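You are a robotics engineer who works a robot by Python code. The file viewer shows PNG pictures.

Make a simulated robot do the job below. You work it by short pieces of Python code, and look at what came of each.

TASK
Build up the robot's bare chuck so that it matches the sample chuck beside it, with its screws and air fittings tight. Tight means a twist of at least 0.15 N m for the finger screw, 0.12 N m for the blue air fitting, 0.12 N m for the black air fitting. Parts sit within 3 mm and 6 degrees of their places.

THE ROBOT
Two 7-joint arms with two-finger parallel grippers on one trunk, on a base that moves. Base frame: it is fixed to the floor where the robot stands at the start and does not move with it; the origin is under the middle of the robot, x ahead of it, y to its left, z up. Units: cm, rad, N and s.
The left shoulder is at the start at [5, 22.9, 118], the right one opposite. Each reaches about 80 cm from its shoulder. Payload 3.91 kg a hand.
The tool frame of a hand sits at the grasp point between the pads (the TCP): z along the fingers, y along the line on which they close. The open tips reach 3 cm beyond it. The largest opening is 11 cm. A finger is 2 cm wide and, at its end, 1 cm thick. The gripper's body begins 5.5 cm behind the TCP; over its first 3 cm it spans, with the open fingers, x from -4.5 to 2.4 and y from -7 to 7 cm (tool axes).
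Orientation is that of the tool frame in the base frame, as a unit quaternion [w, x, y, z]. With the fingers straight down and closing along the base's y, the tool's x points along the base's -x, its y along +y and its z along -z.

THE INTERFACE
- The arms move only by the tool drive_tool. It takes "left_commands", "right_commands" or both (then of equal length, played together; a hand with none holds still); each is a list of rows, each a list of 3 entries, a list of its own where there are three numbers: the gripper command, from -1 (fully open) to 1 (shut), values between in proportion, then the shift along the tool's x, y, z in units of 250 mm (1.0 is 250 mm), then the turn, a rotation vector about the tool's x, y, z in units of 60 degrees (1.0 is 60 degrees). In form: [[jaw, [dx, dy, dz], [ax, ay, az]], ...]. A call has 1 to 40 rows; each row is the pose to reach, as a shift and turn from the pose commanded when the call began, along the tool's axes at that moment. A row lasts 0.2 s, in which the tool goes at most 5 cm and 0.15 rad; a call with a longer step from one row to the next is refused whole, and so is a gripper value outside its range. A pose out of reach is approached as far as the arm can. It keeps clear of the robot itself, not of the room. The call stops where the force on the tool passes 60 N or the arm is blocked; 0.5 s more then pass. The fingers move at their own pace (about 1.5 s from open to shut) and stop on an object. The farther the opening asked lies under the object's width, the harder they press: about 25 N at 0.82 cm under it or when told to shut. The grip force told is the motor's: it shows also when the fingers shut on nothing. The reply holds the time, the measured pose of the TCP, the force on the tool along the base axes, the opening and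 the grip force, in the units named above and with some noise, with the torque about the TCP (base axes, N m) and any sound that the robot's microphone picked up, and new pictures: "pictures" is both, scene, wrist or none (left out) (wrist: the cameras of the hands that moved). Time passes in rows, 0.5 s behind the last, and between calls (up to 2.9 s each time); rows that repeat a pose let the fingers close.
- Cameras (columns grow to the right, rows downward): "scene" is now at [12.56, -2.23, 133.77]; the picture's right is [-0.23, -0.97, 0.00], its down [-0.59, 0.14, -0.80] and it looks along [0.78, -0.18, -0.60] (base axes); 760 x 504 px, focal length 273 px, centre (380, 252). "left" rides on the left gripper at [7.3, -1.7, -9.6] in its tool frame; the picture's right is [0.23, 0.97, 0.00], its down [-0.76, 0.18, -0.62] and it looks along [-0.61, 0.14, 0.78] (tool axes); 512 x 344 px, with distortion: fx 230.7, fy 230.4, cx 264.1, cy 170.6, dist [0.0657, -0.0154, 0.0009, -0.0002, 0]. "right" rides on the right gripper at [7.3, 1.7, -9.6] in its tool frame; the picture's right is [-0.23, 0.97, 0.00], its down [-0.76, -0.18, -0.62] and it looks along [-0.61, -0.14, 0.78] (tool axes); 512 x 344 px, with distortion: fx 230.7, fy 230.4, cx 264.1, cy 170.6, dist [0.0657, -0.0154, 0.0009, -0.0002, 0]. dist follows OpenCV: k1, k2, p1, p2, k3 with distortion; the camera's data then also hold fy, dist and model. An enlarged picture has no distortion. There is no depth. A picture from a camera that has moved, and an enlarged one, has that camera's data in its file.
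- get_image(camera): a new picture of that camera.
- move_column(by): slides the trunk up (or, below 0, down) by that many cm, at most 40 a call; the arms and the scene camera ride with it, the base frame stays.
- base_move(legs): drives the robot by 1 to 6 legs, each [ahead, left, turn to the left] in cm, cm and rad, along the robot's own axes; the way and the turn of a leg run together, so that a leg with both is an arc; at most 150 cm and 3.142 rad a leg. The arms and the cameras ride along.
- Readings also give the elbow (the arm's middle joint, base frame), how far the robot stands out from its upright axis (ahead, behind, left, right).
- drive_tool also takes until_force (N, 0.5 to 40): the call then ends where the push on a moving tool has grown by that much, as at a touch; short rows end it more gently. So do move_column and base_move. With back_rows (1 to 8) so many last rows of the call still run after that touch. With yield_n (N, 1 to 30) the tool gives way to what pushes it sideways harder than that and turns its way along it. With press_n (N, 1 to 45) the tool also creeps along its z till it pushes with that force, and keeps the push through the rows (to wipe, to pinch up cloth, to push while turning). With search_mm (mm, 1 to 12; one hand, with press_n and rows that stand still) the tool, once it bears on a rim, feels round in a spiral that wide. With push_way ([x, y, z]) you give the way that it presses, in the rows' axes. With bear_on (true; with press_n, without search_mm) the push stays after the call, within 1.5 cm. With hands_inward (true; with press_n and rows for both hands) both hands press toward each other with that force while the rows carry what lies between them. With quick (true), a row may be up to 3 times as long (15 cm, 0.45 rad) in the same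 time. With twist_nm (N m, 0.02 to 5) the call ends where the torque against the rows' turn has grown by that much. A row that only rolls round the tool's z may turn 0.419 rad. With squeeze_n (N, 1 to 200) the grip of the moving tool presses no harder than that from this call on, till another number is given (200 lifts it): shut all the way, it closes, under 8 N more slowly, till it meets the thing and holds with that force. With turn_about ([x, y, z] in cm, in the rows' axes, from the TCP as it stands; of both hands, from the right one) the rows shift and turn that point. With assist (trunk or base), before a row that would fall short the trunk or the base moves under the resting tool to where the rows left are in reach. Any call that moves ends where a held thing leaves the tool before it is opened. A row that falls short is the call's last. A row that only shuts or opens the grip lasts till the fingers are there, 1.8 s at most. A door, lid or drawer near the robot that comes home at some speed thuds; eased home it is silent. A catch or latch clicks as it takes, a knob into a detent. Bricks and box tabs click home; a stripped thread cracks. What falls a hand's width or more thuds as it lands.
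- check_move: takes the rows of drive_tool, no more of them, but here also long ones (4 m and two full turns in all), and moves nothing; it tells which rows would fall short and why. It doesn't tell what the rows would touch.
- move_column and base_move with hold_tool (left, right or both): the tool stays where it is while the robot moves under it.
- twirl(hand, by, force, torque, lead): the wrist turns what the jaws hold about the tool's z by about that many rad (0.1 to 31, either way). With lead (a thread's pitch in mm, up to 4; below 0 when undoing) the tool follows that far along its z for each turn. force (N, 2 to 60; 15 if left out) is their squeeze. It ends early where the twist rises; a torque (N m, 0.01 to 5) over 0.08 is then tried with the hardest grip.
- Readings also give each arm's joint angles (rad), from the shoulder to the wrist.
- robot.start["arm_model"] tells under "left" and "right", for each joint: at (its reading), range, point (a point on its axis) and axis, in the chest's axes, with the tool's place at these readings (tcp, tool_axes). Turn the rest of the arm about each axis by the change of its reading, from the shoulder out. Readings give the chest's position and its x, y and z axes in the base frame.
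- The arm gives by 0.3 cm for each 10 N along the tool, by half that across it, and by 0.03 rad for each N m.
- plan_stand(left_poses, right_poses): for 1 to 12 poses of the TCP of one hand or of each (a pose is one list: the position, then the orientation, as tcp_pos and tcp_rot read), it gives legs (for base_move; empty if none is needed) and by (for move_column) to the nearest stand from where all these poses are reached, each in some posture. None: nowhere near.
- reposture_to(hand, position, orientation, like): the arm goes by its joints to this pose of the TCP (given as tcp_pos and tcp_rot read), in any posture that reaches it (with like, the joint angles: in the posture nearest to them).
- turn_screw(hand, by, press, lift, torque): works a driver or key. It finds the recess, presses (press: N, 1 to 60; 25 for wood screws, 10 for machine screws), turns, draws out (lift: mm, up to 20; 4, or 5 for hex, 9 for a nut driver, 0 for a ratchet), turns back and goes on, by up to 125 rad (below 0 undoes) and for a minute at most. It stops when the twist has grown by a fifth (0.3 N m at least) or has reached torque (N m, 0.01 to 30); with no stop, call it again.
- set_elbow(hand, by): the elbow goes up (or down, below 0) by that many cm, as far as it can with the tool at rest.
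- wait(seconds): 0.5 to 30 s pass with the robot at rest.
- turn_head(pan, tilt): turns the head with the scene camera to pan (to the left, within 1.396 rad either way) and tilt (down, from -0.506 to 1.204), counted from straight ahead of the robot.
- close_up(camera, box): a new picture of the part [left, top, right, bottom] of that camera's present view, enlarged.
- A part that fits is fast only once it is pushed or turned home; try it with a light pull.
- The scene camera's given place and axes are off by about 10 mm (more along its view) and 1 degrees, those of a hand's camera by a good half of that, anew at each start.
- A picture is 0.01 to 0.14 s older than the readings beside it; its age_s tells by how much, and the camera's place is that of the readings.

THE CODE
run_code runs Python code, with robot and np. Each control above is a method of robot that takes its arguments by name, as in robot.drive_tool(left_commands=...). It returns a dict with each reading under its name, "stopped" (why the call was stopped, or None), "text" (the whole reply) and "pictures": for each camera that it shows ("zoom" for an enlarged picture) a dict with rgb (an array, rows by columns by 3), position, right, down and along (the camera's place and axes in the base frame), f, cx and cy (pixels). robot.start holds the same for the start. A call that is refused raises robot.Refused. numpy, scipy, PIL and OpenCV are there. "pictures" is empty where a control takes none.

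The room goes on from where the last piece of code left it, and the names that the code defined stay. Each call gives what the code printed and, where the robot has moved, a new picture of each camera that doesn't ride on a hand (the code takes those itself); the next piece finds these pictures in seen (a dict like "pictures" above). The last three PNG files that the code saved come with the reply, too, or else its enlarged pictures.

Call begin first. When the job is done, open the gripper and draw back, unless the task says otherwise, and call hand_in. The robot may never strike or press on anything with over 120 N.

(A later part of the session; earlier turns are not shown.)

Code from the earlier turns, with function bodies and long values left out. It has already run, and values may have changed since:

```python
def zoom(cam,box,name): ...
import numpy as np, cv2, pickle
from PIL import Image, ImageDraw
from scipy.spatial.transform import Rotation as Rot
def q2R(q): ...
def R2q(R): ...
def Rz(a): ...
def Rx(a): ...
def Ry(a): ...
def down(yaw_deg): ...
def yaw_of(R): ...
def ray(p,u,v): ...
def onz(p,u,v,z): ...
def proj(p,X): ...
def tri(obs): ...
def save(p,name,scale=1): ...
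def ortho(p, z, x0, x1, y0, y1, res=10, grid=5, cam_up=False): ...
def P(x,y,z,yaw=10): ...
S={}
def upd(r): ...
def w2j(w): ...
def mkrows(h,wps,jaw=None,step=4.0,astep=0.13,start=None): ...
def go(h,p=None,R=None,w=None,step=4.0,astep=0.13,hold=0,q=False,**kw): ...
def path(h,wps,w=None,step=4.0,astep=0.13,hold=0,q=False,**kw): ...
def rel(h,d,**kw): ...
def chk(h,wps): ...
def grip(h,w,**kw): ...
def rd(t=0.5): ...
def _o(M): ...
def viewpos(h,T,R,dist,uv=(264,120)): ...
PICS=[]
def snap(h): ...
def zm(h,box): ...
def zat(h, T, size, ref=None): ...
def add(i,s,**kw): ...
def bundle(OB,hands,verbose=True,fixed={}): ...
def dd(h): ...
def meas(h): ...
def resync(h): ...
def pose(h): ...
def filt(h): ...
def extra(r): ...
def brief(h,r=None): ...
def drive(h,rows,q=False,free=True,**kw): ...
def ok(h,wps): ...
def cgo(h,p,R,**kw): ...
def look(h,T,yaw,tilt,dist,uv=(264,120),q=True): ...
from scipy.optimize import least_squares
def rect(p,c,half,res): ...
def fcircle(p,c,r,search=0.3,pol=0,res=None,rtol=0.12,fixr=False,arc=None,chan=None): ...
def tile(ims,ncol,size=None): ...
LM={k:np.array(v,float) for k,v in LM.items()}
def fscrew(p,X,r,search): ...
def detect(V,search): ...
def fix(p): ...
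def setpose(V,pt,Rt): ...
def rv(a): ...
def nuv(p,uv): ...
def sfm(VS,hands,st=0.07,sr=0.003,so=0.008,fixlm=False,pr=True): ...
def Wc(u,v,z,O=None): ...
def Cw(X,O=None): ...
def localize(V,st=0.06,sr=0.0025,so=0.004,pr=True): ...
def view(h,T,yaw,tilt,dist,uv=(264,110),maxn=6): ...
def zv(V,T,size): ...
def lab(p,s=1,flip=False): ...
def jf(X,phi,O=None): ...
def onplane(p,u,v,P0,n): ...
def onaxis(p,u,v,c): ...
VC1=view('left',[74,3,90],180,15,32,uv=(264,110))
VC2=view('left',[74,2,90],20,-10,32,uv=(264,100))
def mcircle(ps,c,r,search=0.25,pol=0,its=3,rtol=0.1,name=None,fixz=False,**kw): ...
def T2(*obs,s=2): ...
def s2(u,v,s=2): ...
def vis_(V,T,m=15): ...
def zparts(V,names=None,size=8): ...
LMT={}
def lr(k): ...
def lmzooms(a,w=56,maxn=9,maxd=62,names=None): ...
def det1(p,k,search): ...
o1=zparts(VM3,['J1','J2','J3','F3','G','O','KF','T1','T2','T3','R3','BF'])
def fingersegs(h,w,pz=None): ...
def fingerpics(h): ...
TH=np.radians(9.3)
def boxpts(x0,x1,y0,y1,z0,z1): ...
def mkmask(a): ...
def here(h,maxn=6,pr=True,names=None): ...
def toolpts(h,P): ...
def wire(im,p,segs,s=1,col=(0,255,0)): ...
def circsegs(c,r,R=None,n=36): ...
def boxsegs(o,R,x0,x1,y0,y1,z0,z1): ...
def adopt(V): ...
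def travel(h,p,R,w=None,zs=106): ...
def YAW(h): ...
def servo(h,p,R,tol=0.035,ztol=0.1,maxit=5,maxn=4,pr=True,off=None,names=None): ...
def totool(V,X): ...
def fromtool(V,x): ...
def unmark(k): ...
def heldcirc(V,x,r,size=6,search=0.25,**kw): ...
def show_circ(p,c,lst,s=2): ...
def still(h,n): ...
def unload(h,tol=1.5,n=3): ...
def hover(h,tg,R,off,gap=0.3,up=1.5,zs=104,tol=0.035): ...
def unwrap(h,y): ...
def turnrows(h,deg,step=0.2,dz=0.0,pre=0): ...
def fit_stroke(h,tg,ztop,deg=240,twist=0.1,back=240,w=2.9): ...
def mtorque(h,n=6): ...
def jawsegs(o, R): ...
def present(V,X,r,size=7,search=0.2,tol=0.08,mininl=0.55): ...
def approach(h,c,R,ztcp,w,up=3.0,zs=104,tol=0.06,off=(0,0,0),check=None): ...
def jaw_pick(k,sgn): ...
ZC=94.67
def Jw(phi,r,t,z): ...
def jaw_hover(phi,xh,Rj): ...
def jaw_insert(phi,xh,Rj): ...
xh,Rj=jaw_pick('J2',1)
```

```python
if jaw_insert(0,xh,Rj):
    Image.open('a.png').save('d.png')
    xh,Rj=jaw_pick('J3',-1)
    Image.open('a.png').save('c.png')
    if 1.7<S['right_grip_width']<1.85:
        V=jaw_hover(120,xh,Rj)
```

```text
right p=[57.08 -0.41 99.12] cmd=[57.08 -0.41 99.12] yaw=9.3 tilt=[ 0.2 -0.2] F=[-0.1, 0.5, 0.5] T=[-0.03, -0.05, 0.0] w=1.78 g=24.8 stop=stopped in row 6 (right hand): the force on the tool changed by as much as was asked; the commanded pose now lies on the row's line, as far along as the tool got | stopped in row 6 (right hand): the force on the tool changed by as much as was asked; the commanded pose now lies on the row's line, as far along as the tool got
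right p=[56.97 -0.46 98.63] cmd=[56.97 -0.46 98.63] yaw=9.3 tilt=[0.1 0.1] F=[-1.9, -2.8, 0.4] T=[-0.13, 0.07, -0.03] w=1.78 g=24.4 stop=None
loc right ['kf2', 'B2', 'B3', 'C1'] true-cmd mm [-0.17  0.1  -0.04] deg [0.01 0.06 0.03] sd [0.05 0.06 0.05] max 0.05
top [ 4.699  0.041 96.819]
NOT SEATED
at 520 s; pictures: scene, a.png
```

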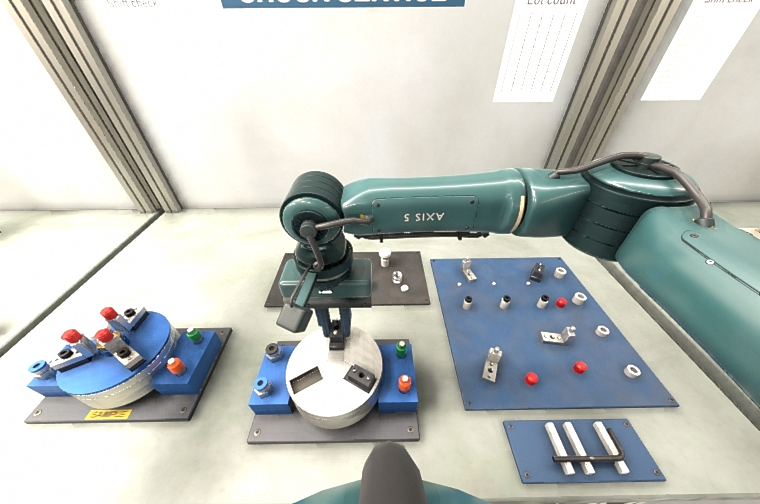

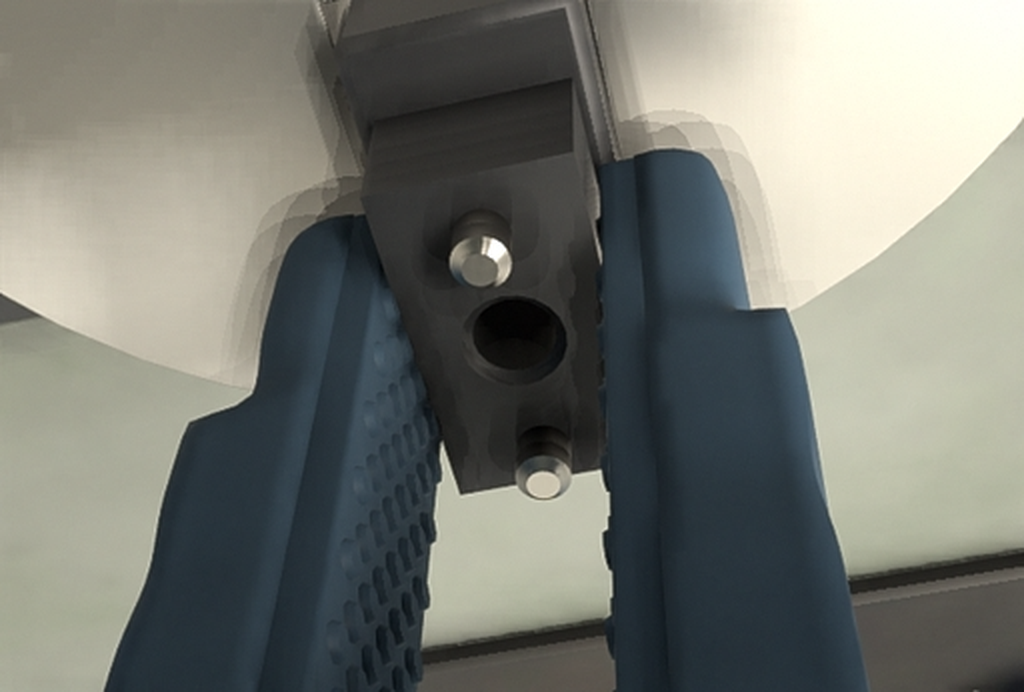

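```python
rel('right',[-0.03,-0.04,0],q=True,free=False,hold=1)
def jaw_insert(phi,xh,Rj):
    for it in range(3):
        gap=meas('right')[0][2]-xh[2]-96.05
        r=rel('right',[0,0,-gap-0.3],step=0.12,free=False,until_force=6)
        r=drive('right',still('right',5),press_n=6)
        if meas('right')[0][2]-xh[2]<96.25: break
        F=np.array(r['right_mean force']);rel('right',[F[0]*0.015,F[1]*0.015,0],q=True,free=False)
    V=here('right',maxn=4)
    top=fromtool(V,xh);print('top',jf(top,phi))
    if top[2]>96.2: 
        z=zv(V,top,9);save(z,'a.png',2);print('NOT SEATED');return False
    unload('right')
    grip('right',3.0,q=True)
    V=here('right',maxn=4);adopt(V)
    z=zv(V,top,9);im=wire(lab(z,2),z,jawsegs(Jw(phi,4.67,0,96.07),Rz(TH+np.radians(phi+180))),2);save(im,'a.png')
    rel('right',[0,0,6],step=1.0,q=True)
    return True
if jaw_insert(0,xh,Rj):
    Image.open('a.png').save('d.png')
    xh,Rj=jaw_pick('J3',-1)
    Image.open('a.png').save('c.png')
    if 1.7<S['right_grip_width']<1.85:
        V=jaw_hover(120,xh,Rj)
```

```text
right p=[56.86 -0.47 97.97] cmd=[56.86 -0.47 97.97] yaw=9.3 tilt=[ 0.4 -0.1] F=[-0.6, -0.6, -0.1] T=[-0.02, -0.04, 0.0] w=1.78 g=25.0 stop=stopped in row 9 (right hand): the force on the tool changed by as much as was asked; the commanded pose now lies on the row's line, as far along as the tool got | stopped in row 9 (right hand): the force on the tool changed by as much as was asked; the commanded pose now lies on the row's line, as far along as the tool got
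right p=[56.87 -0.47 97.96] cmd=[56.87 -0.47 97.96] yaw=9.3 tilt=[ 0.4 -0.1] F=[-1.8, -0.8, 5.5] T=[-0.05, 0.02, 0.03] w=1.78 g=24.7 stop=None
loc right ['kf2', 'B2', 'B3', 'C1'] true-cmd mm [ 0.7   0.03 -0.39] deg [-0.02  0.1   0.02] sd [0.05 0.06 0.05] max 0.06
top [ 4.69   0.033 96.114]
 unloaded [ 0.25 -2.83  0.62]
loc right ['kf2', 'B2', 'B3', 'C1'] true-cmd mm [ 0.72 -0.   -0.42] deg [-0.04  0.07  0.02] sd [0.04 0.06 0.05] max 0.06
 servo ['r3', 'M3'] err mm [-0.28 -0.17  0.15] deg [-0.02 -0.03 -0.12] sd [0.18 0.16 0.26]
 present? [ 0.048 -0.032  0.   ] r 0.443 inl 0.61
 servo ['r3'] err mm [ 0.05 -0.    0.18] deg [-0.01 -0.    0.02] sd [0.13 0.35 0.53]
 present? [0.015 0.018 0.   ] r 0.448 inl 0.74
before [-0.005  0.002  1.832]
right p=[ 81.89 -38.68  92.87] cmd=[ 81.84 -38.64  92.88] yaw=-23.8 tilt=[-0.1 -0.1] F=[-0.4, -0.4, -0.6] T=[-0.01, 0.02, -0.01] w=1.76 g=24.9 stop=None
loc right ['r3'] true-cmd mm [-0.   -0.03 -0.09] deg [ 0.    0.   -0.01] sd [0.13 0.35 0.53] max 0.00
 held [-0.009  0.007  1.823] r 0.448 inl 0.72
right p=[ 81.9  -38.74  95.85] cmd=[ 81.84 -38.65  95.87] yaw=-23.8 tilt=[-0.1 -0.1] F=[-0.5, 0.6, -1.1] T=[0.0, 0.01, -0.01] w=1.76 g=25.7 stop=None
loc right ['r3'] true-cmd mm [ 0.06  0.02 -0.26] deg [ 0.03 -0.   -0.03] sd [0.18 0.34 0.56] max 0.00
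 held [0.012 0.003 1.823] r 0.464 inl 0.81
 servo ['bf2', 'kf2', 'B2'] err mm [ 0.14  0.64 -0.35] deg [ 0.19 -0.14 -0.43] sd [0.07 0.07 0.22]
 servo ['bf2', 'kf2', 'B2'] err mm [-0.7   0.04 -0.03] deg [ 0.2  -0.15  0.  ] sd [0.07 0.06 0.2 ]
 servo ['bf2', 'kf2', 'B2'] err mm [-0.75  0.25  0.06] deg [ 0.19 -0.15  0.02] sd [0.07 0.06 0.2 ]
 servo ['bf2', 'kf2', 'B2'] err mm [ 0.2  -0.73 -0.79] deg [-0.29  0.26  0.  ] sd [0.07 0.06 0.21]
 servo ['bf2', 'kf2', 'B2'] err mm [-0.27  0.23  0.69] deg [-0.3   0.25  0.02] sd [0.07 0.06 0.21]
 servo ['bf2', 'kf2', 'B2'] err mm [ 0.23 -0.43  0.41] deg [ 0.17 -0.18  0.04] sd [0.07 0.06 0.21]
 servo ['bf2', 'kf2', 'B2'] err mm [ 0.09 -0.44  0.19] deg [ 0.19 -0.13  0.03] sd [0.07 0.06 0.2 ]
at 546 s; pictures: scene, c.png, a.png, b.png
```

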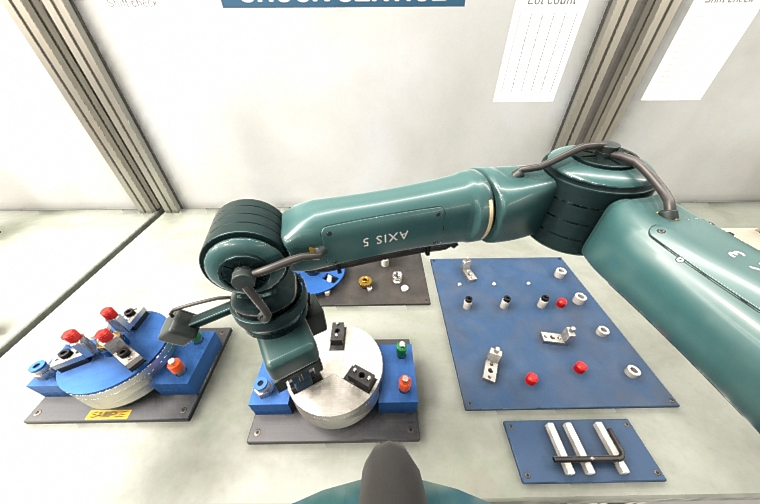

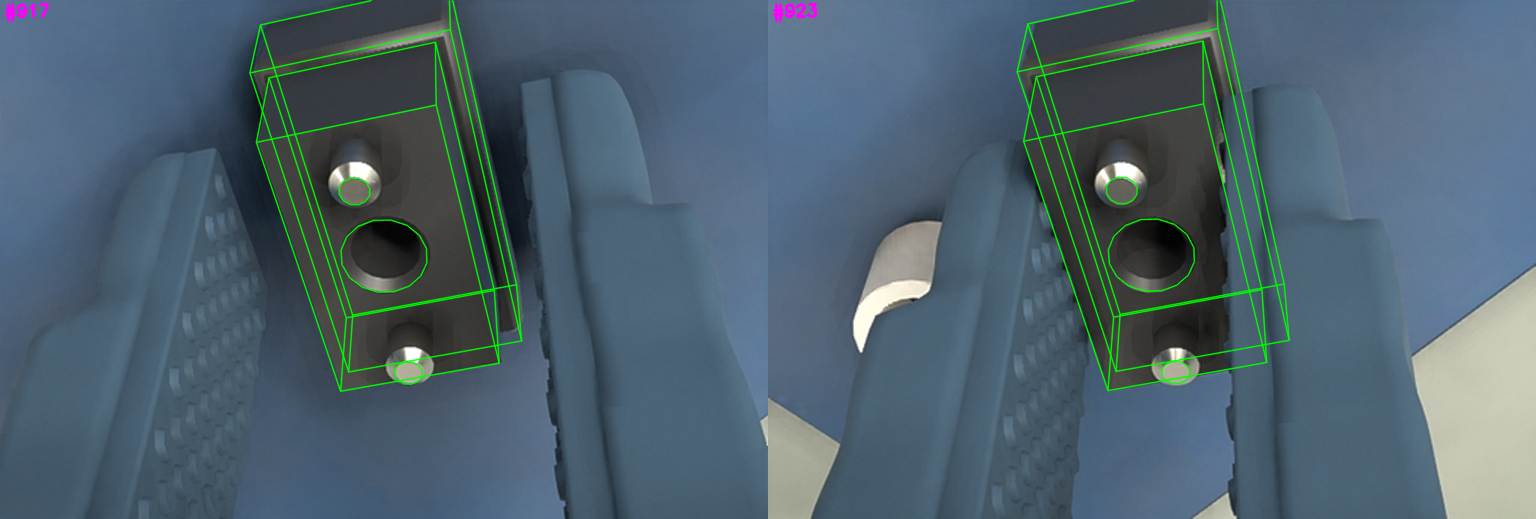

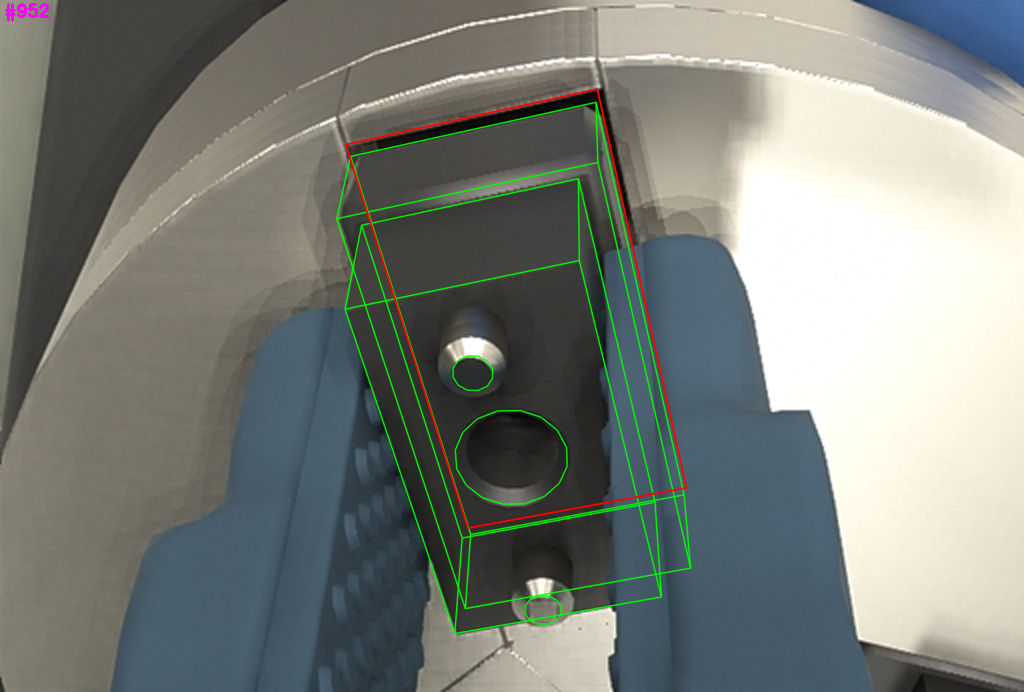

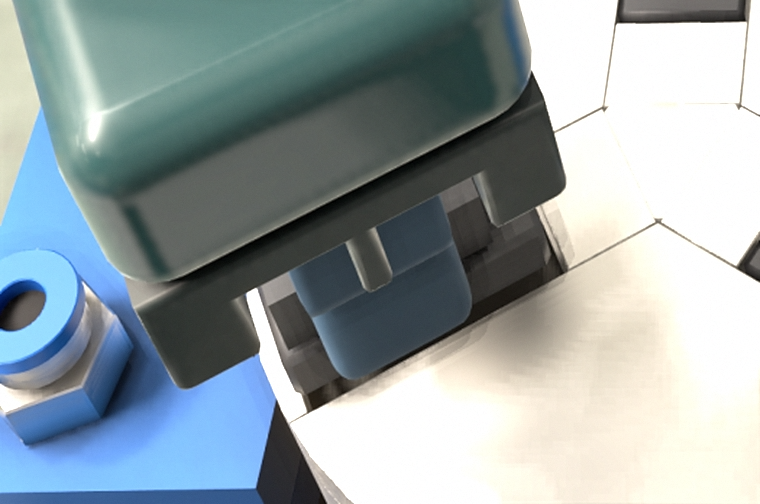

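```python
if jaw_insert(120,xh,Rj):
    rel('right',[0,0,3],q=True)
    grip('right',11,q=True)
    VJ=[]
    ims=[]
    for yw,tl in ((-90,15),(-170,10)):
        V=view('right',Wc(0,0,96),yw,tl,23,uv=(264,110));adopt(V)
        zs=[zv(V,Jw(phi,4.67,0,96.07),7) for phi in (0,120,240)]
        zg=zv(V,Wc(0,-9.8,95.5),9)
        VJ.append((V,zs,zg))
        ims+=[wire(lab(z),z,jawsegs(Jw(phi,4.67,0,96.07),Rz(TH+np.radians(phi+180)))) for z,phi in zip(zs,(0,120,240))]
    save(tile(ims,3),'b.png')
    for i,phi in enumerate((0,120,240)):
        c,rr,v=mcircle([vj[1][i] for vj in VJ],Jw(phi,4.67,0,96.07),0.46,search=0.1,rtol=0.07,name=str(phi)+' ');print(jf(c,phi))
```

```text
right p=[49.25  2.4  97.83] cmd=[49.25  2.4  97.83] yaw=-50.9 tilt=[-0.1  0.2] F=[-0.3, 0.3, 0.6] T=[-0.03, -0.03, 0.01] w=1.76 g=25.5 stop=stopped in row 15 (right hand): the force on the tool changed by as much as was asked; the commanded pose now lies on the row's line, as far along as the tool got | stopped in row 15 (right hand): the force on the tool changed by as much as was asked; the commanded pose now lies on the row's line, as far along as the tool got
right p=[49.26  2.4  97.83] cmd=[49.26  2.4  97.83] yaw=-51.1 tilt=[-0.2  0.1] F=[-0.3, 0.1, 5.4] T=[-0.15, -0.03, 0.03] w=1.76 g=25.1 stop=None
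loc right ['bf2', 'kf2', 'B2'] true-cmd mm [ 0.28 -0.51  0.39] deg [-0.05  0.03  0.3 ] sd [0.07 0.05 0.19] max 0.02
top [ 4.655 -0.019 96.046]
 unloaded [ 0.19 -0.11  0.31]
loc right ['bf2', 'kf2', 'B2'] true-cmd mm [ 0.31 -0.56  0.53] deg [-0.06  0.01  0.3 ] sd [0.07 0.05 0.19] max 0.02
loc right ['bf2', 'B1', 'B3', 'B4'] true-cmd mm [-1.22  0.08 -0.24] deg [ 0.45 -0.23 -0.33] sd [0.11 0.14 0.06] max 0.05
loc right ['kf2', 'bf2', 'B3', 'B2', 'B1', 'M1'] true-cmd mm [ 0.05 -0.37  0.98] deg [-0.23 -0.1  -0.03] sd [0.09 0.1  0.04] max 0.05
0  [56.831 -0.455 95.945] r [np.float64(0.467), np.float64(0.467)] inl [np.float64(1.0), np.float64(1.0)] e [0.001 0.001]
[ 4.691  0.052 95.945]
120  [49.205  2.387 95.964] r [np.float64(0.466), np.float64(0.465)] inl [np.float64(1.0), np.float64(1.0)] e [0.001 0.001]
[ 4.729  0.013 95.964]
240  [50.547 -5.594 95.965] r [np.float64(0.468), np.float64(0.468)] inl [np.float64(0.97), np.float64(0.97)] e [0. 0.]
[ 4.638 -0.025 95.965]
at 561 s; pictures: scene, a.png, b.png
```

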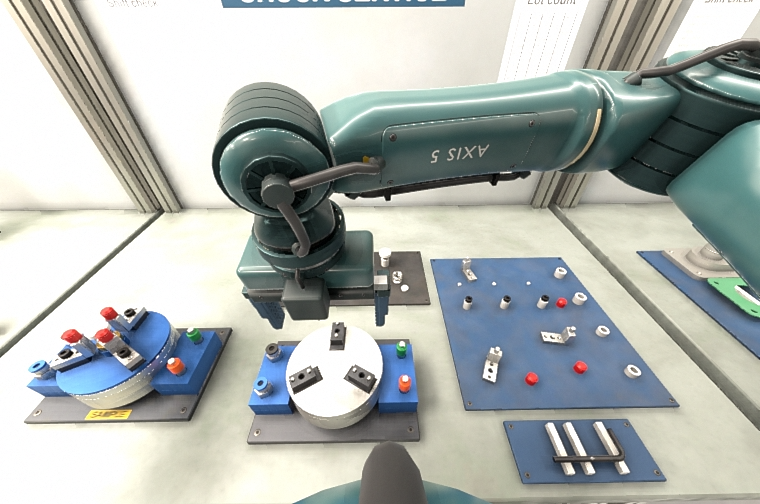

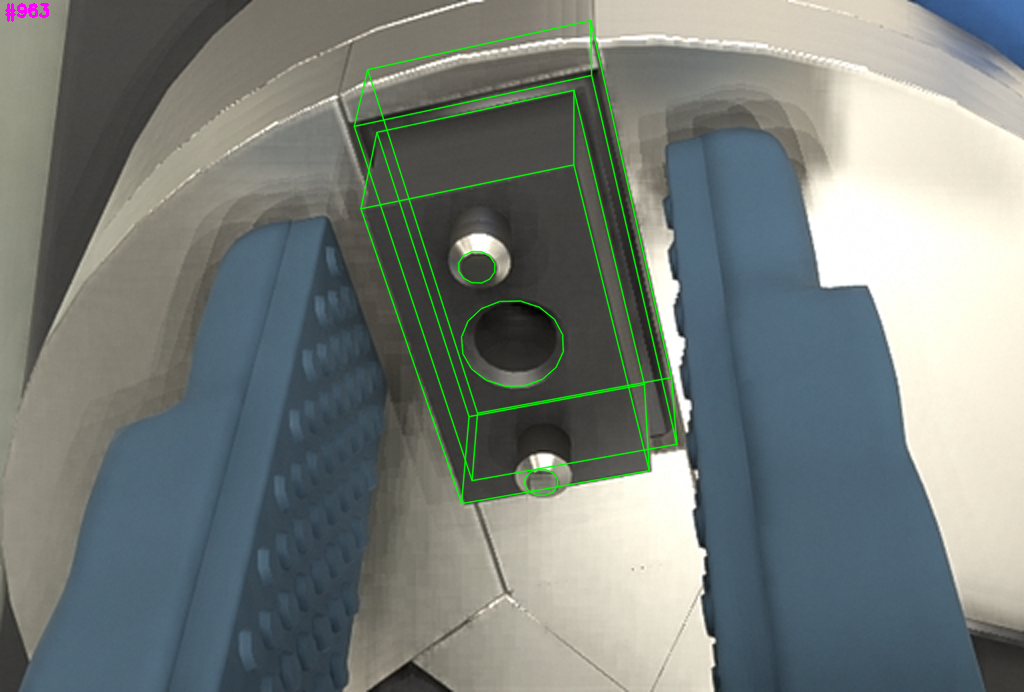

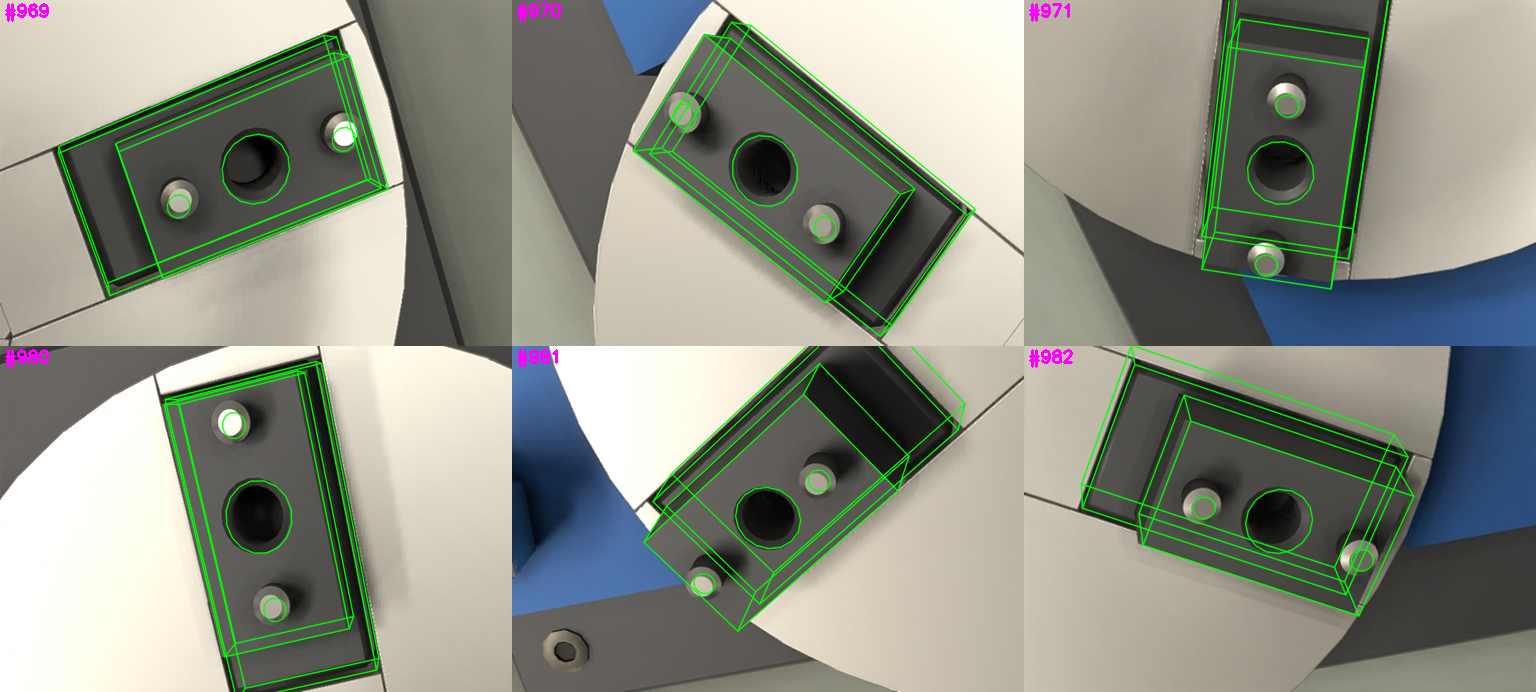

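```python
for k,uv in (('g2',(2.6,-9.8)),('o2',(-2.6,-9.8))):
    c,rr,v=mcircle([vj[2] for vj in VJ],Wc(*uv,95.6),0.39,search=0.15,rtol=0.07,name=k);print(Cw(c)); LM[k]=c;LMT[k]=(rr,0)
JH={0:(4.691,0.052),120:(4.729,0.013),240:(4.638,-0.025)}
lib14=r'''
def edgefit(ps,segs,o,R,dofs=(0,1,5),rng=(0.12,0.06,0.04),prior=(0.2,0.2,0.06,0.01,0.01,0.03),ds=0.12,pr=True):
    """segs in object frame; returns refined (o,R). dofs: world tx,ty,tz,rx,ry,rz"""
    P=[];D=[]
    for a,b in segs:
        a=np.array(a,float);b=np.array(b,float);L=np.linalg.norm(b-a);n=max(1,int(L/ds))
        for t in (np.arange(n)+.5)/n: P.append(a+(b-a)*(0.08+0.84*t) if L>0.6 else a+(b-a)*t);D.append((b-a)/L)
    P=np.array(P);D=np.array(D);o=np.array(o,float);x=np.zeros(6);dofs=list(dofs)
    fs=[cv2.GaussianBlur(np.sqrt(p['rgb'].astype(np.float32)+4)*16,(0,0),1.0) for p in ps]
    tf=lambda x,Q:o+x[:3]+Q@(rv(x[3:])@R).T
    for rg in rng:
        M=[]
        for p,f in zip(ps,fs):
            X=tf(x,P);uv=proj(p,X);t=proj(p,tf(x,P+0.01*D))-uv;t/=np.linalg.norm(t,axis=1)[:,None];nn=np.stack([-t[:,1],t[:,0]],1)
            sc=p['f']/((X-p['position'])@p['along']);H,W=f.shape[:2]
            s=np.linspace(-1,1,41)
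            Q=uv[:,None,:]+nn[:,None,:]*(s[None,:]*(rg*sc[:,None]+1.5))[...,None]
            okk=(Q[...,0].min(1)>1)&(Q[...,0].max(1)<W-2)&(Q[...,1].min(1)>1)&(Q[...,1].max(1)<H-2)
            val=0
            for k in(-2,0,2):
                Qk=(Q+t[:,None,:]*k).astype(np.float32)
                val=val+cv2.remap(f,Qk[...,0]+nn[:,None,0].astype(np.float32)*.7,Qk[...,1]+nn[:,None,1].astype(np.float32)*.7,cv2.INTER_LINEAR)-cv2.remap(f,Qk[...,0]-nn[:,None,0].astype(np.float32)*.7,Qk[...,1]-nn[:,None,1].astype(np.float32)*.7,cv2.INTER_LINEAR)
            g=np.linalg.norm(val,axis=2)/3
            gw=np.sqrt(g)*(1-0.35*s[None,:]**2);j=gw.argmax(1);ii=np.arange(len(j))
            okk&=(j>0)&(j<40)&(g[ii,j]>3)
            for _ in range(6):
                jl=np.clip(j-1,0,40);jr=np.clip(j+1,0,40)
                j=np.where(g[ii,jr]>g[ii,j],jr,np.where(g[ii,jl]>g[ii,j],jl,j))
            M.append((p,P[okk],Q[ii,j][okk],nn[okk],sc[okk]))
        def res(y):
            xx=np.zeros(6);xx[dofs]=y
            return np.concatenate([((proj(p,tf(xx,Pp))-q)*n_).sum(1)/sc_/0.008 for p,Pp,q,n_,sc_ in M if len(Pp)]+[y/np.array(prior)[dofs]*2])
        s_=least_squares(res,x[dofs],loss='cauchy',f_scale=1.5,x_scale=np.array(prior)[dofs]);x[dofs]=s_.x
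    e=np.abs(res(x[dofs])[:-len(dofs)])*0.008
    if pr: print(' fit d mm',(x[:3]*10).round(2),'deg',np.degrees(x[3:]).round(2),'n',len(e),'inl %.2f'%np.mean(e<0.015))
    return o+x[:3],rv(x[3:])@R
def tsegs(segs,o,R): return [(np.array(o)+R@np.array(a,float),np.array(o)+R@np.array(b,float)) for a,b in segs]
def rectsegs(x0,x1,y0,y1,z,R=np.eye(3)):
    c=[R@np.array(q,float) for q in((x0,y0,z),(x1,y0,z),(x1,y1,z),(x0,y1,z))]
    return [(c[i],c[(i+1)%4]) for i in range(4)]
'''
open('lib.py','a').write(lib14); exec(lib14)
JT=rectsegs(-1.57,1.63,-0.9,0.9,0)+circsegs([0,0,0],0.466,n=20)
JPOSE={}
for i,phi in enumerate((0,120,240)):
    o,R_=edgefit([vj[1][i] for vj in VJ],JT,Jw(phi,*JH[phi],95.96),Rz(TH+np.radians(phi+180)),dofs=(0,1,2,5));JPOSE[phi]=(o,R_);print(phi,jf(o,phi))
COV=sum([rectsegs(2.94,6.31,-0.95,0.95,0,Rz(np.radians(ph))) for ph in(0,120,240)],[])+circsegs([0,0,1.28],1.6)
for V_ in (VC1,VC2): setpose(V_,*V_['true'])
co,cR=edgefit([PICS[197],PICS[204]],COV,[75.085,10.62,89.98],Rz(TH),dofs=(0,1,2,3,4,5));print(co,np.degrees(Rot.from_matrix(cR).as_rotvec()))
save(tile([wire(lab(p,1.5),p,tsegs(COV,co,cR),1.5) for p in (PICS[197],PICS[204])],2),'a.png')
travel('right',[58,-40,112],down(-90),zs=108)
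```

```text
g2 [ 56.339 -10.549  95.457] r [np.float64(0.389), np.float64(0.396)] inl [np.float64(0.78), np.float64(0.49)] e [0.013 0.013]
[ 2.574 -9.831 95.457]
o2 [ 51.074 -11.849  94.776] r [np.float64(0.406)] inl [np.float64(0.92)] e [0.]
[ -2.832 -10.262  94.776]
 fit d mm [-0.19  0.03  0.45] deg [0.   0.   0.08] n 190 inl 0.74
0 [ 4.673  0.058 96.005]
 fit d mm [ 0.23 -0.17  0.37] deg [ 0.    0.   -0.03] n 199 inl 0.92
120 [ 4.702  0.006 95.997]
 fit d mm [0.23 0.27 0.51] deg [0.  0.  0.1] n 200 inl 0.83
240 [ 4.605 -0.013 96.011]
 fit d mm [ 0.03 -0.28 -0.15] deg [-0.13 -0.06 -0.06] n 621 inl 0.49
[75.088 10.592 89.965] [-0.131 -0.046  9.242]
at 565 s; pictures: scene, a.png
```

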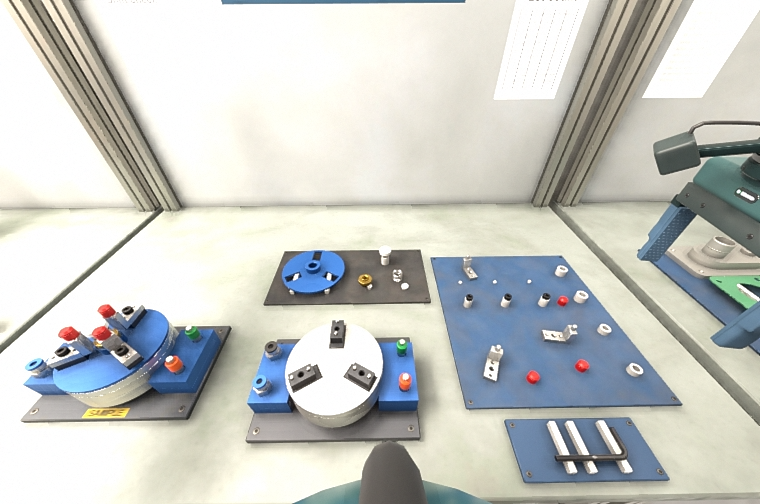

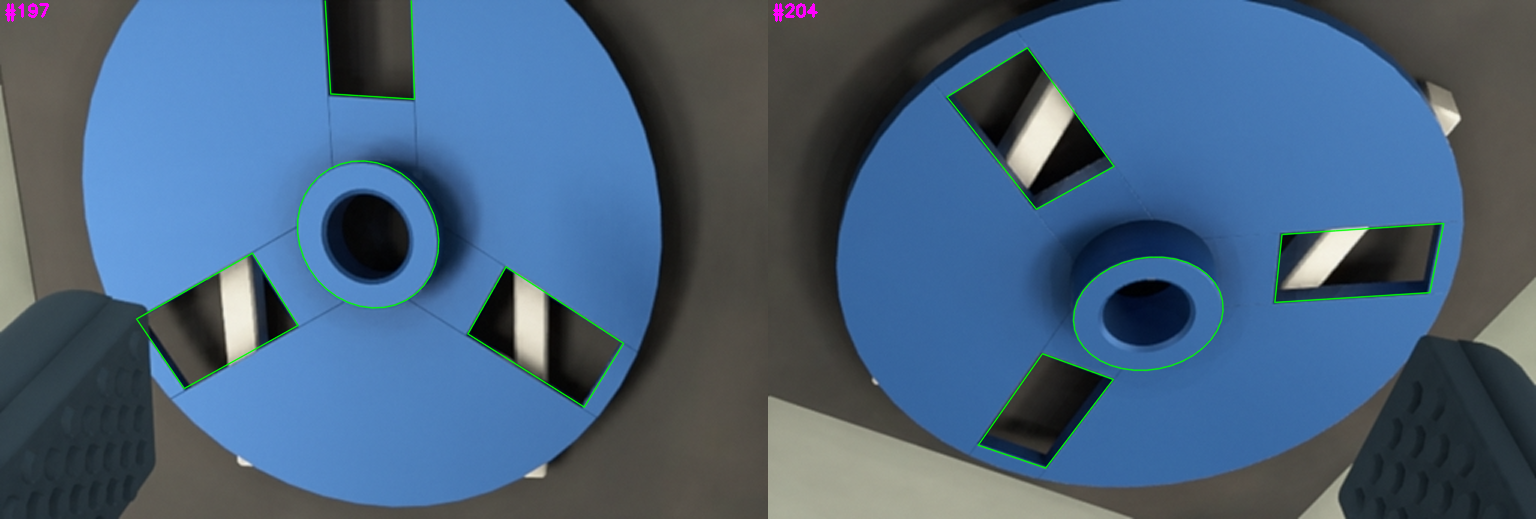

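```python
unmark('g2');unmark('o2')
save(tile([vj[2] for vj in VJ],2),'c.png')
hub=co+[0,0,1.28];R=down(189.3)
V=approach('left',hub,R,93.17,4.6,up=2.5,zs=106,check=(hub,1.6,9))
zs=[zv(V,co+cR@Rz(np.radians(ph))@[4.6,0,0],7) for ph in (0,120,240)]+[zv(V,hub,7)]
o1,R1=edgefit(zs,COV,co,cR,dofs=(0,1,2,5))
save(tile([wire(lab(p,1.5),p,tsegs(COV,o1,R1),1.5) for p in zs],2),'a.png');save(V['a'],'b.png',1.5)
```

```text
big tracking error [0.232 0.288 0.4  ]
 servo ['C4'] err mm [0.37 0.16 2.48] deg [ 0.1  -0.09  0.24] sd [0.49 0.55 0.49]
 present? [ 0.019 -0.035  0.   ] r 1.587 inl 0.81
 servo ['C4'] err mm [-0.12 -0.   -0.05] deg [-0.   -0.02  0.1 ] sd [0.48 0.56 0.47]
 present? [-0.053  0.08   0.   ] r 1.605 inl 0.96
Traceback (most recent call last):
  File "code84", line 5, in <module>
    V=approach('left',hub,R,93.17,4.6,up=2.5,zs=106,check=(hub,1.6,9))
  File "code76", line 22, in approach
    if check: present(V,*check)
              ~~~~~~~^^^^^^^^^^
  File "code76", line 12, in present
    save(z,'a.png',2);save(V['a'],'b.png',1.5); raise Exception('part not where expected')
                                                ^^^^^^^^^^^^^^^^^^^^^^^^^^^^^^^^^^^^^^^^^^
Exception: part not where expected
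at 571 s; pictures: scene, c.png, a.png, b.png
```

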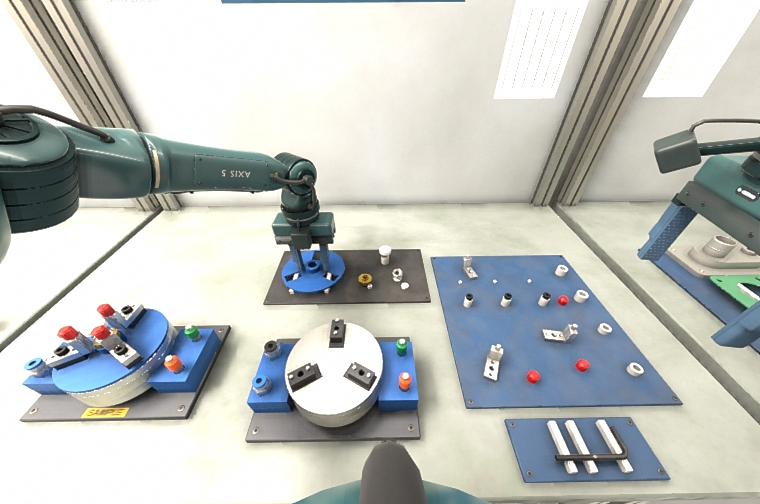

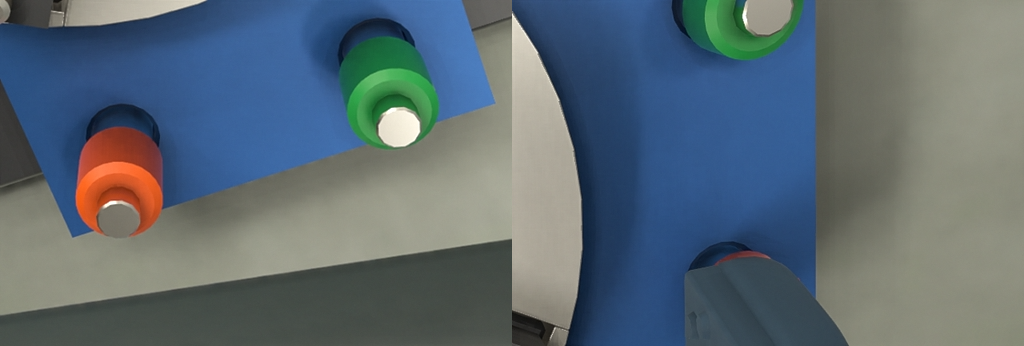

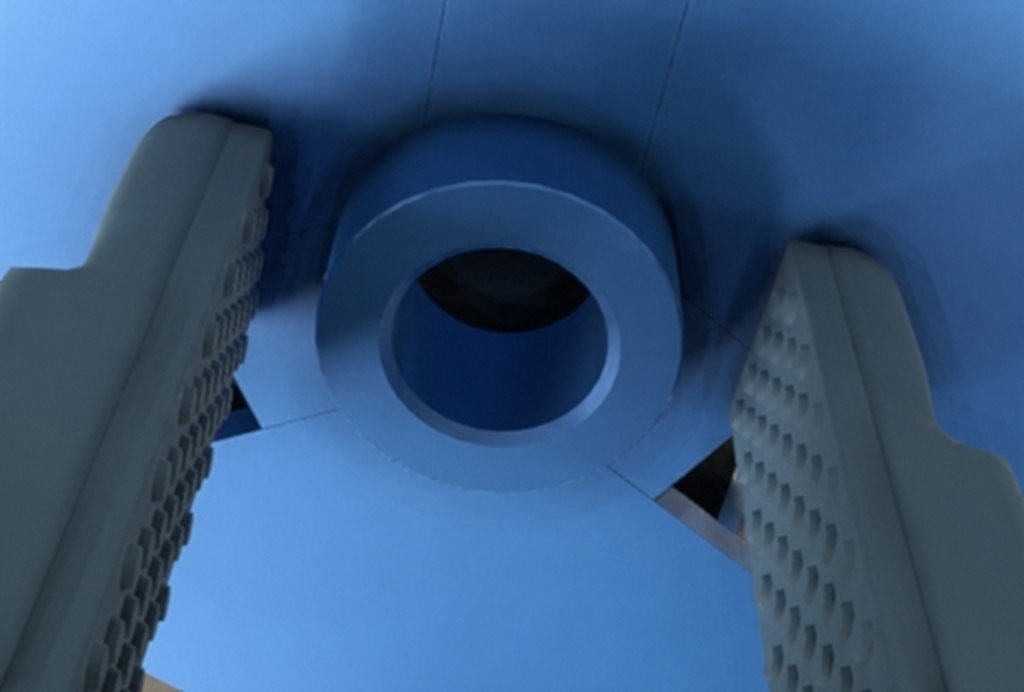

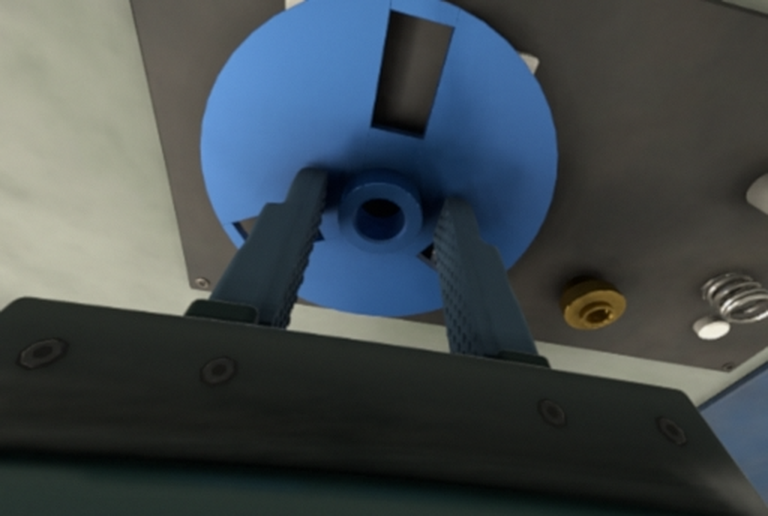

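```python
COVA=rectsegs(2.93,6.30,-0.97,0.97,0)+circsegs([0,0,1.28],1.6)+circsegs([0,0,1.28],1.03,n=24)
def coverfit(V,o,R_,dofs=(0,1,2,5),show=None):
    zs=[zv(V,o+R_@[4.6,0,0],7),zv(V,o+R_@[0,0,1.28],7)]
    o1,R1=edgefit(zs,COVA,o,R_,dofs=dofs,rng=(0.15,0.07,0.04),prior=(0.2,0.2,0.15,0.01,0.01,0.03))
    if show: save(tile([wire(lab(p,1.5),p,tsegs(COVA,o1,R1),1.5) for p in zs],2),show)
    return totool(V,o1),V['true'][1].T@R1
V=here('left');adopt(V)
xc,Rc=coverfit(V,co,cR,show='c.png');print(xc)
if np.linalg.norm(xc[:2])>0.05:
    rel('left',V['true'][1]@[xc[0],xc[1],0]*0.7,q=True,free=False,hold=1)
    V=here('left');adopt(V);xc,Rc=coverfit(V,co,cR);print(xc)
grip('left',0)
V=here('left');adopt(V);xc,Rc=coverfit(V,fromtool(V,xc),V['true'][1]@Rc);print(xc)
rel('left',[0,0,3],step=0.5,free=False,until_force=12)
V=here('left');adopt(V);xc,Rc=coverfit(V,fromtool(V,xc),V['true'][1]@Rc,dofs=range(6),show='a.png');print(xc,np.degrees(Rot.from_matrix(Rc@np.diag([1,-1,-1.])).as_rotvec()))
save(V['a'],'b.png',1.5)
```

```text
loc left ['C4'] true-cmd mm [ 0.23 -0.06  0.03] deg [-0.    0.01 -0.05] sd [0.46 0.56 0.47] max 0.00
 fit d mm [-0.22  0.71  0.53] deg [0.   0.   0.19] n 199 inl 0.68
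[-0.044 -0.084  3.161]
loc left ['C4'] true-cmd mm [ 0.6  -0.4   0.28] deg [-0.04  0.    0.01] sd [0.46 0.56 0.47] max 0.00
 fit d mm [-0.13  0.79  0.41] deg [0.   0.   0.21] n 197 inl 0.63
[-0.055 -0.083  3.2  ]
left p=[75.23 10.58 93.22] cmd=[75.14 10.6  93.21] yaw=-170.6 tilt=[-0.   0.1] F=[-0.3, -0.7, 0.4] T=[-0.02, 0.05, 0.0] w=3.08 g=25.1 stop=None
loc left ['C1', 'C4'] true-cmd mm [ 0.23 -0.89 -0.24] deg [0.08 0.   0.17] sd [0.31 0.3  0.28] max 0.00
 fit d mm [ 0.13 -1.17 -0.2 ] deg [ 0.    0.   -0.33] n 202 inl 0.67
[-0.062  0.035  3.22 ]
left p=[75.07 10.47 96.25] cmd=[75.17 10.51 96.18] yaw=-170.6 tilt=[-0.   0.1] F=[0.5, -0.2, -1.2] T=[-0.02, -0.03, 0.01] w=3.08 g=25.3 stop=None
loc left ['C1', 'C4'] true-cmd mm [-0.87 -0.05  0.31] deg [ 0.04  0.04 -0.07] sd [0.31 0.3  0.28] max 0.00
 fit d mm [0.08 0.05 0.02] deg [ 0.67 -0.77  0.03] n 205 inl 0.74
[-0.053  0.031  3.218] [0.442 0.94  0.016]
at 574 s; pictures: scene, c.png, a.png, b.png
```

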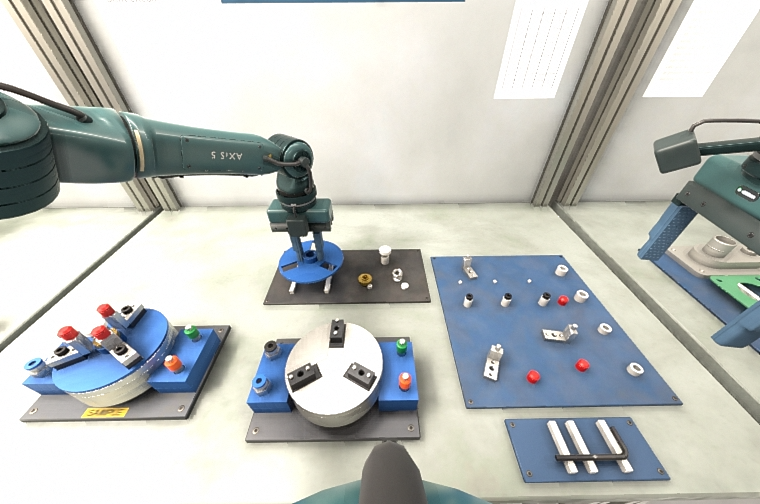

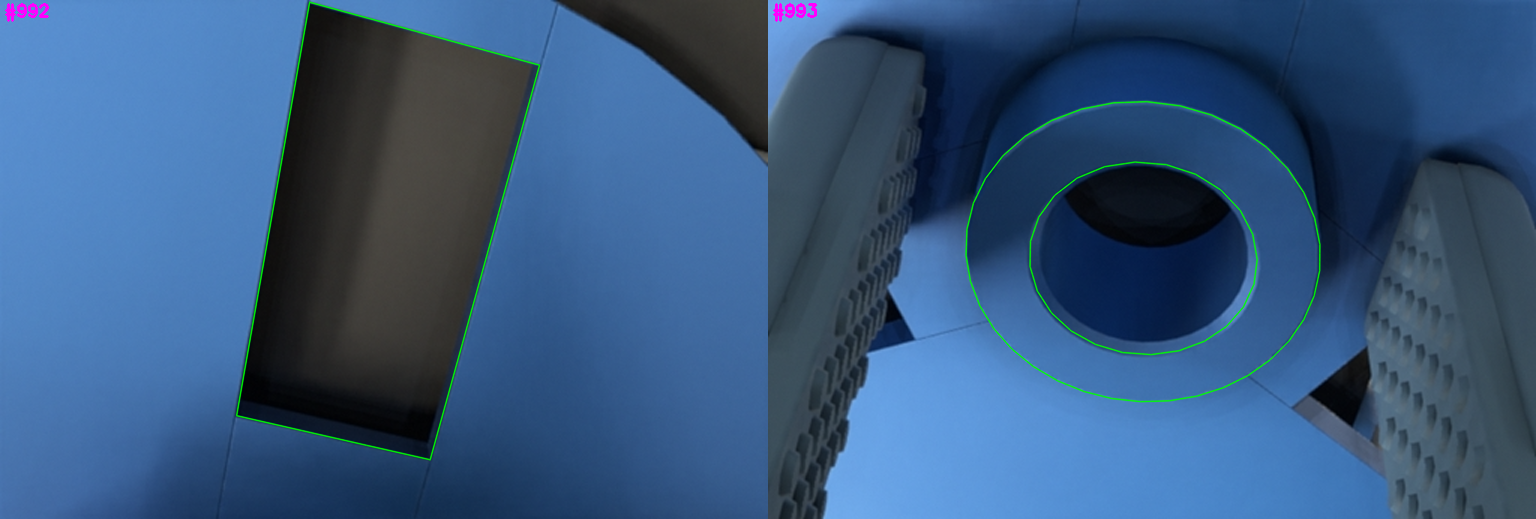

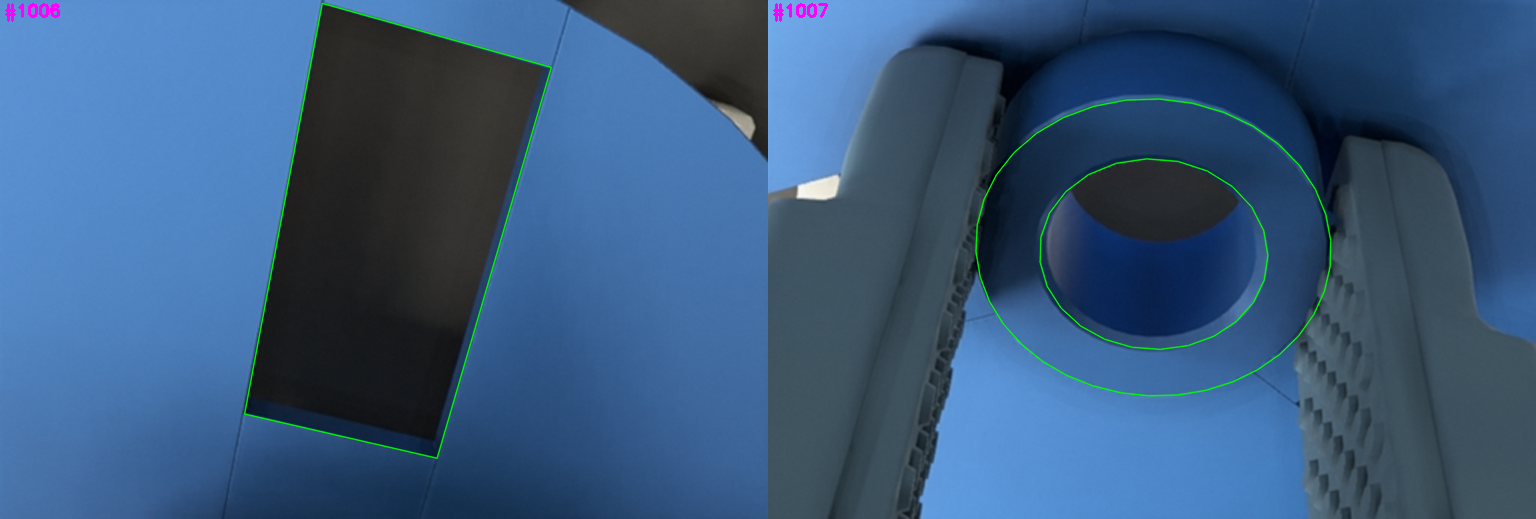

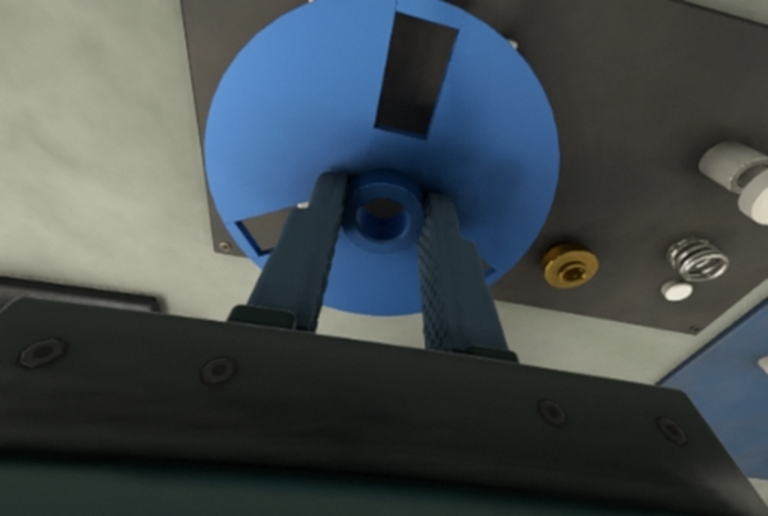

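```python
xc,Rc=coverfit(V,fromtool(V,xc),V['true'][1]@np.diag([1,-1,-1.]));print(xc)
dy=np.degrees(Rot.from_matrix(Rc@np.diag([1,-1,-1.])).as_rotvec())[2];print(dy)
R=down(189.3+0.18+dy)
off=xc+[0,0,0.42];tg=Wc(-0.004,0.046,96.0)
V=hover('left',tg,R,off,gap=0.2,up=1.5,zs=104,tol=0.03)
z=zv(V,Jw(0,4.6,0,96.3),7);im=lab(z,2)
wire(im,z,tsegs(JT,*JPOSE[0]),2,(255,0,0));wire(im,z,tsegs(COVA,fromtool(V,xc),V['true'][1]@Rc),2);save(im,'a.png');save(V['a'],'c.png',1.5)
sc=snap('scene');zs=zat('scene',tg+[0,0,0],18,sc);save(zs,'b.png',1.5)
```

```text
fit d mm [-0.05 -0.11  0.28] deg [0.   0.   0.07] n 203 inl 0.65
[-0.059  0.041  3.189]
-0.06961912405924199
 servo ['kf2', 'bf2', 'B3', 'M1'] err mm [-0.98 -0.5   0.81] deg [-0.07  0.08  0.02] sd [0.11 0.09 0.06]
 servo ['kf2', 'bf2', 'B3', 'M1'] err mm [0.08 0.26 0.81] deg [-0.09  0.01  0.01] sd [0.1  0.08 0.06]
at 579 s; pictures: scene, a.png, c.png, b.png
```

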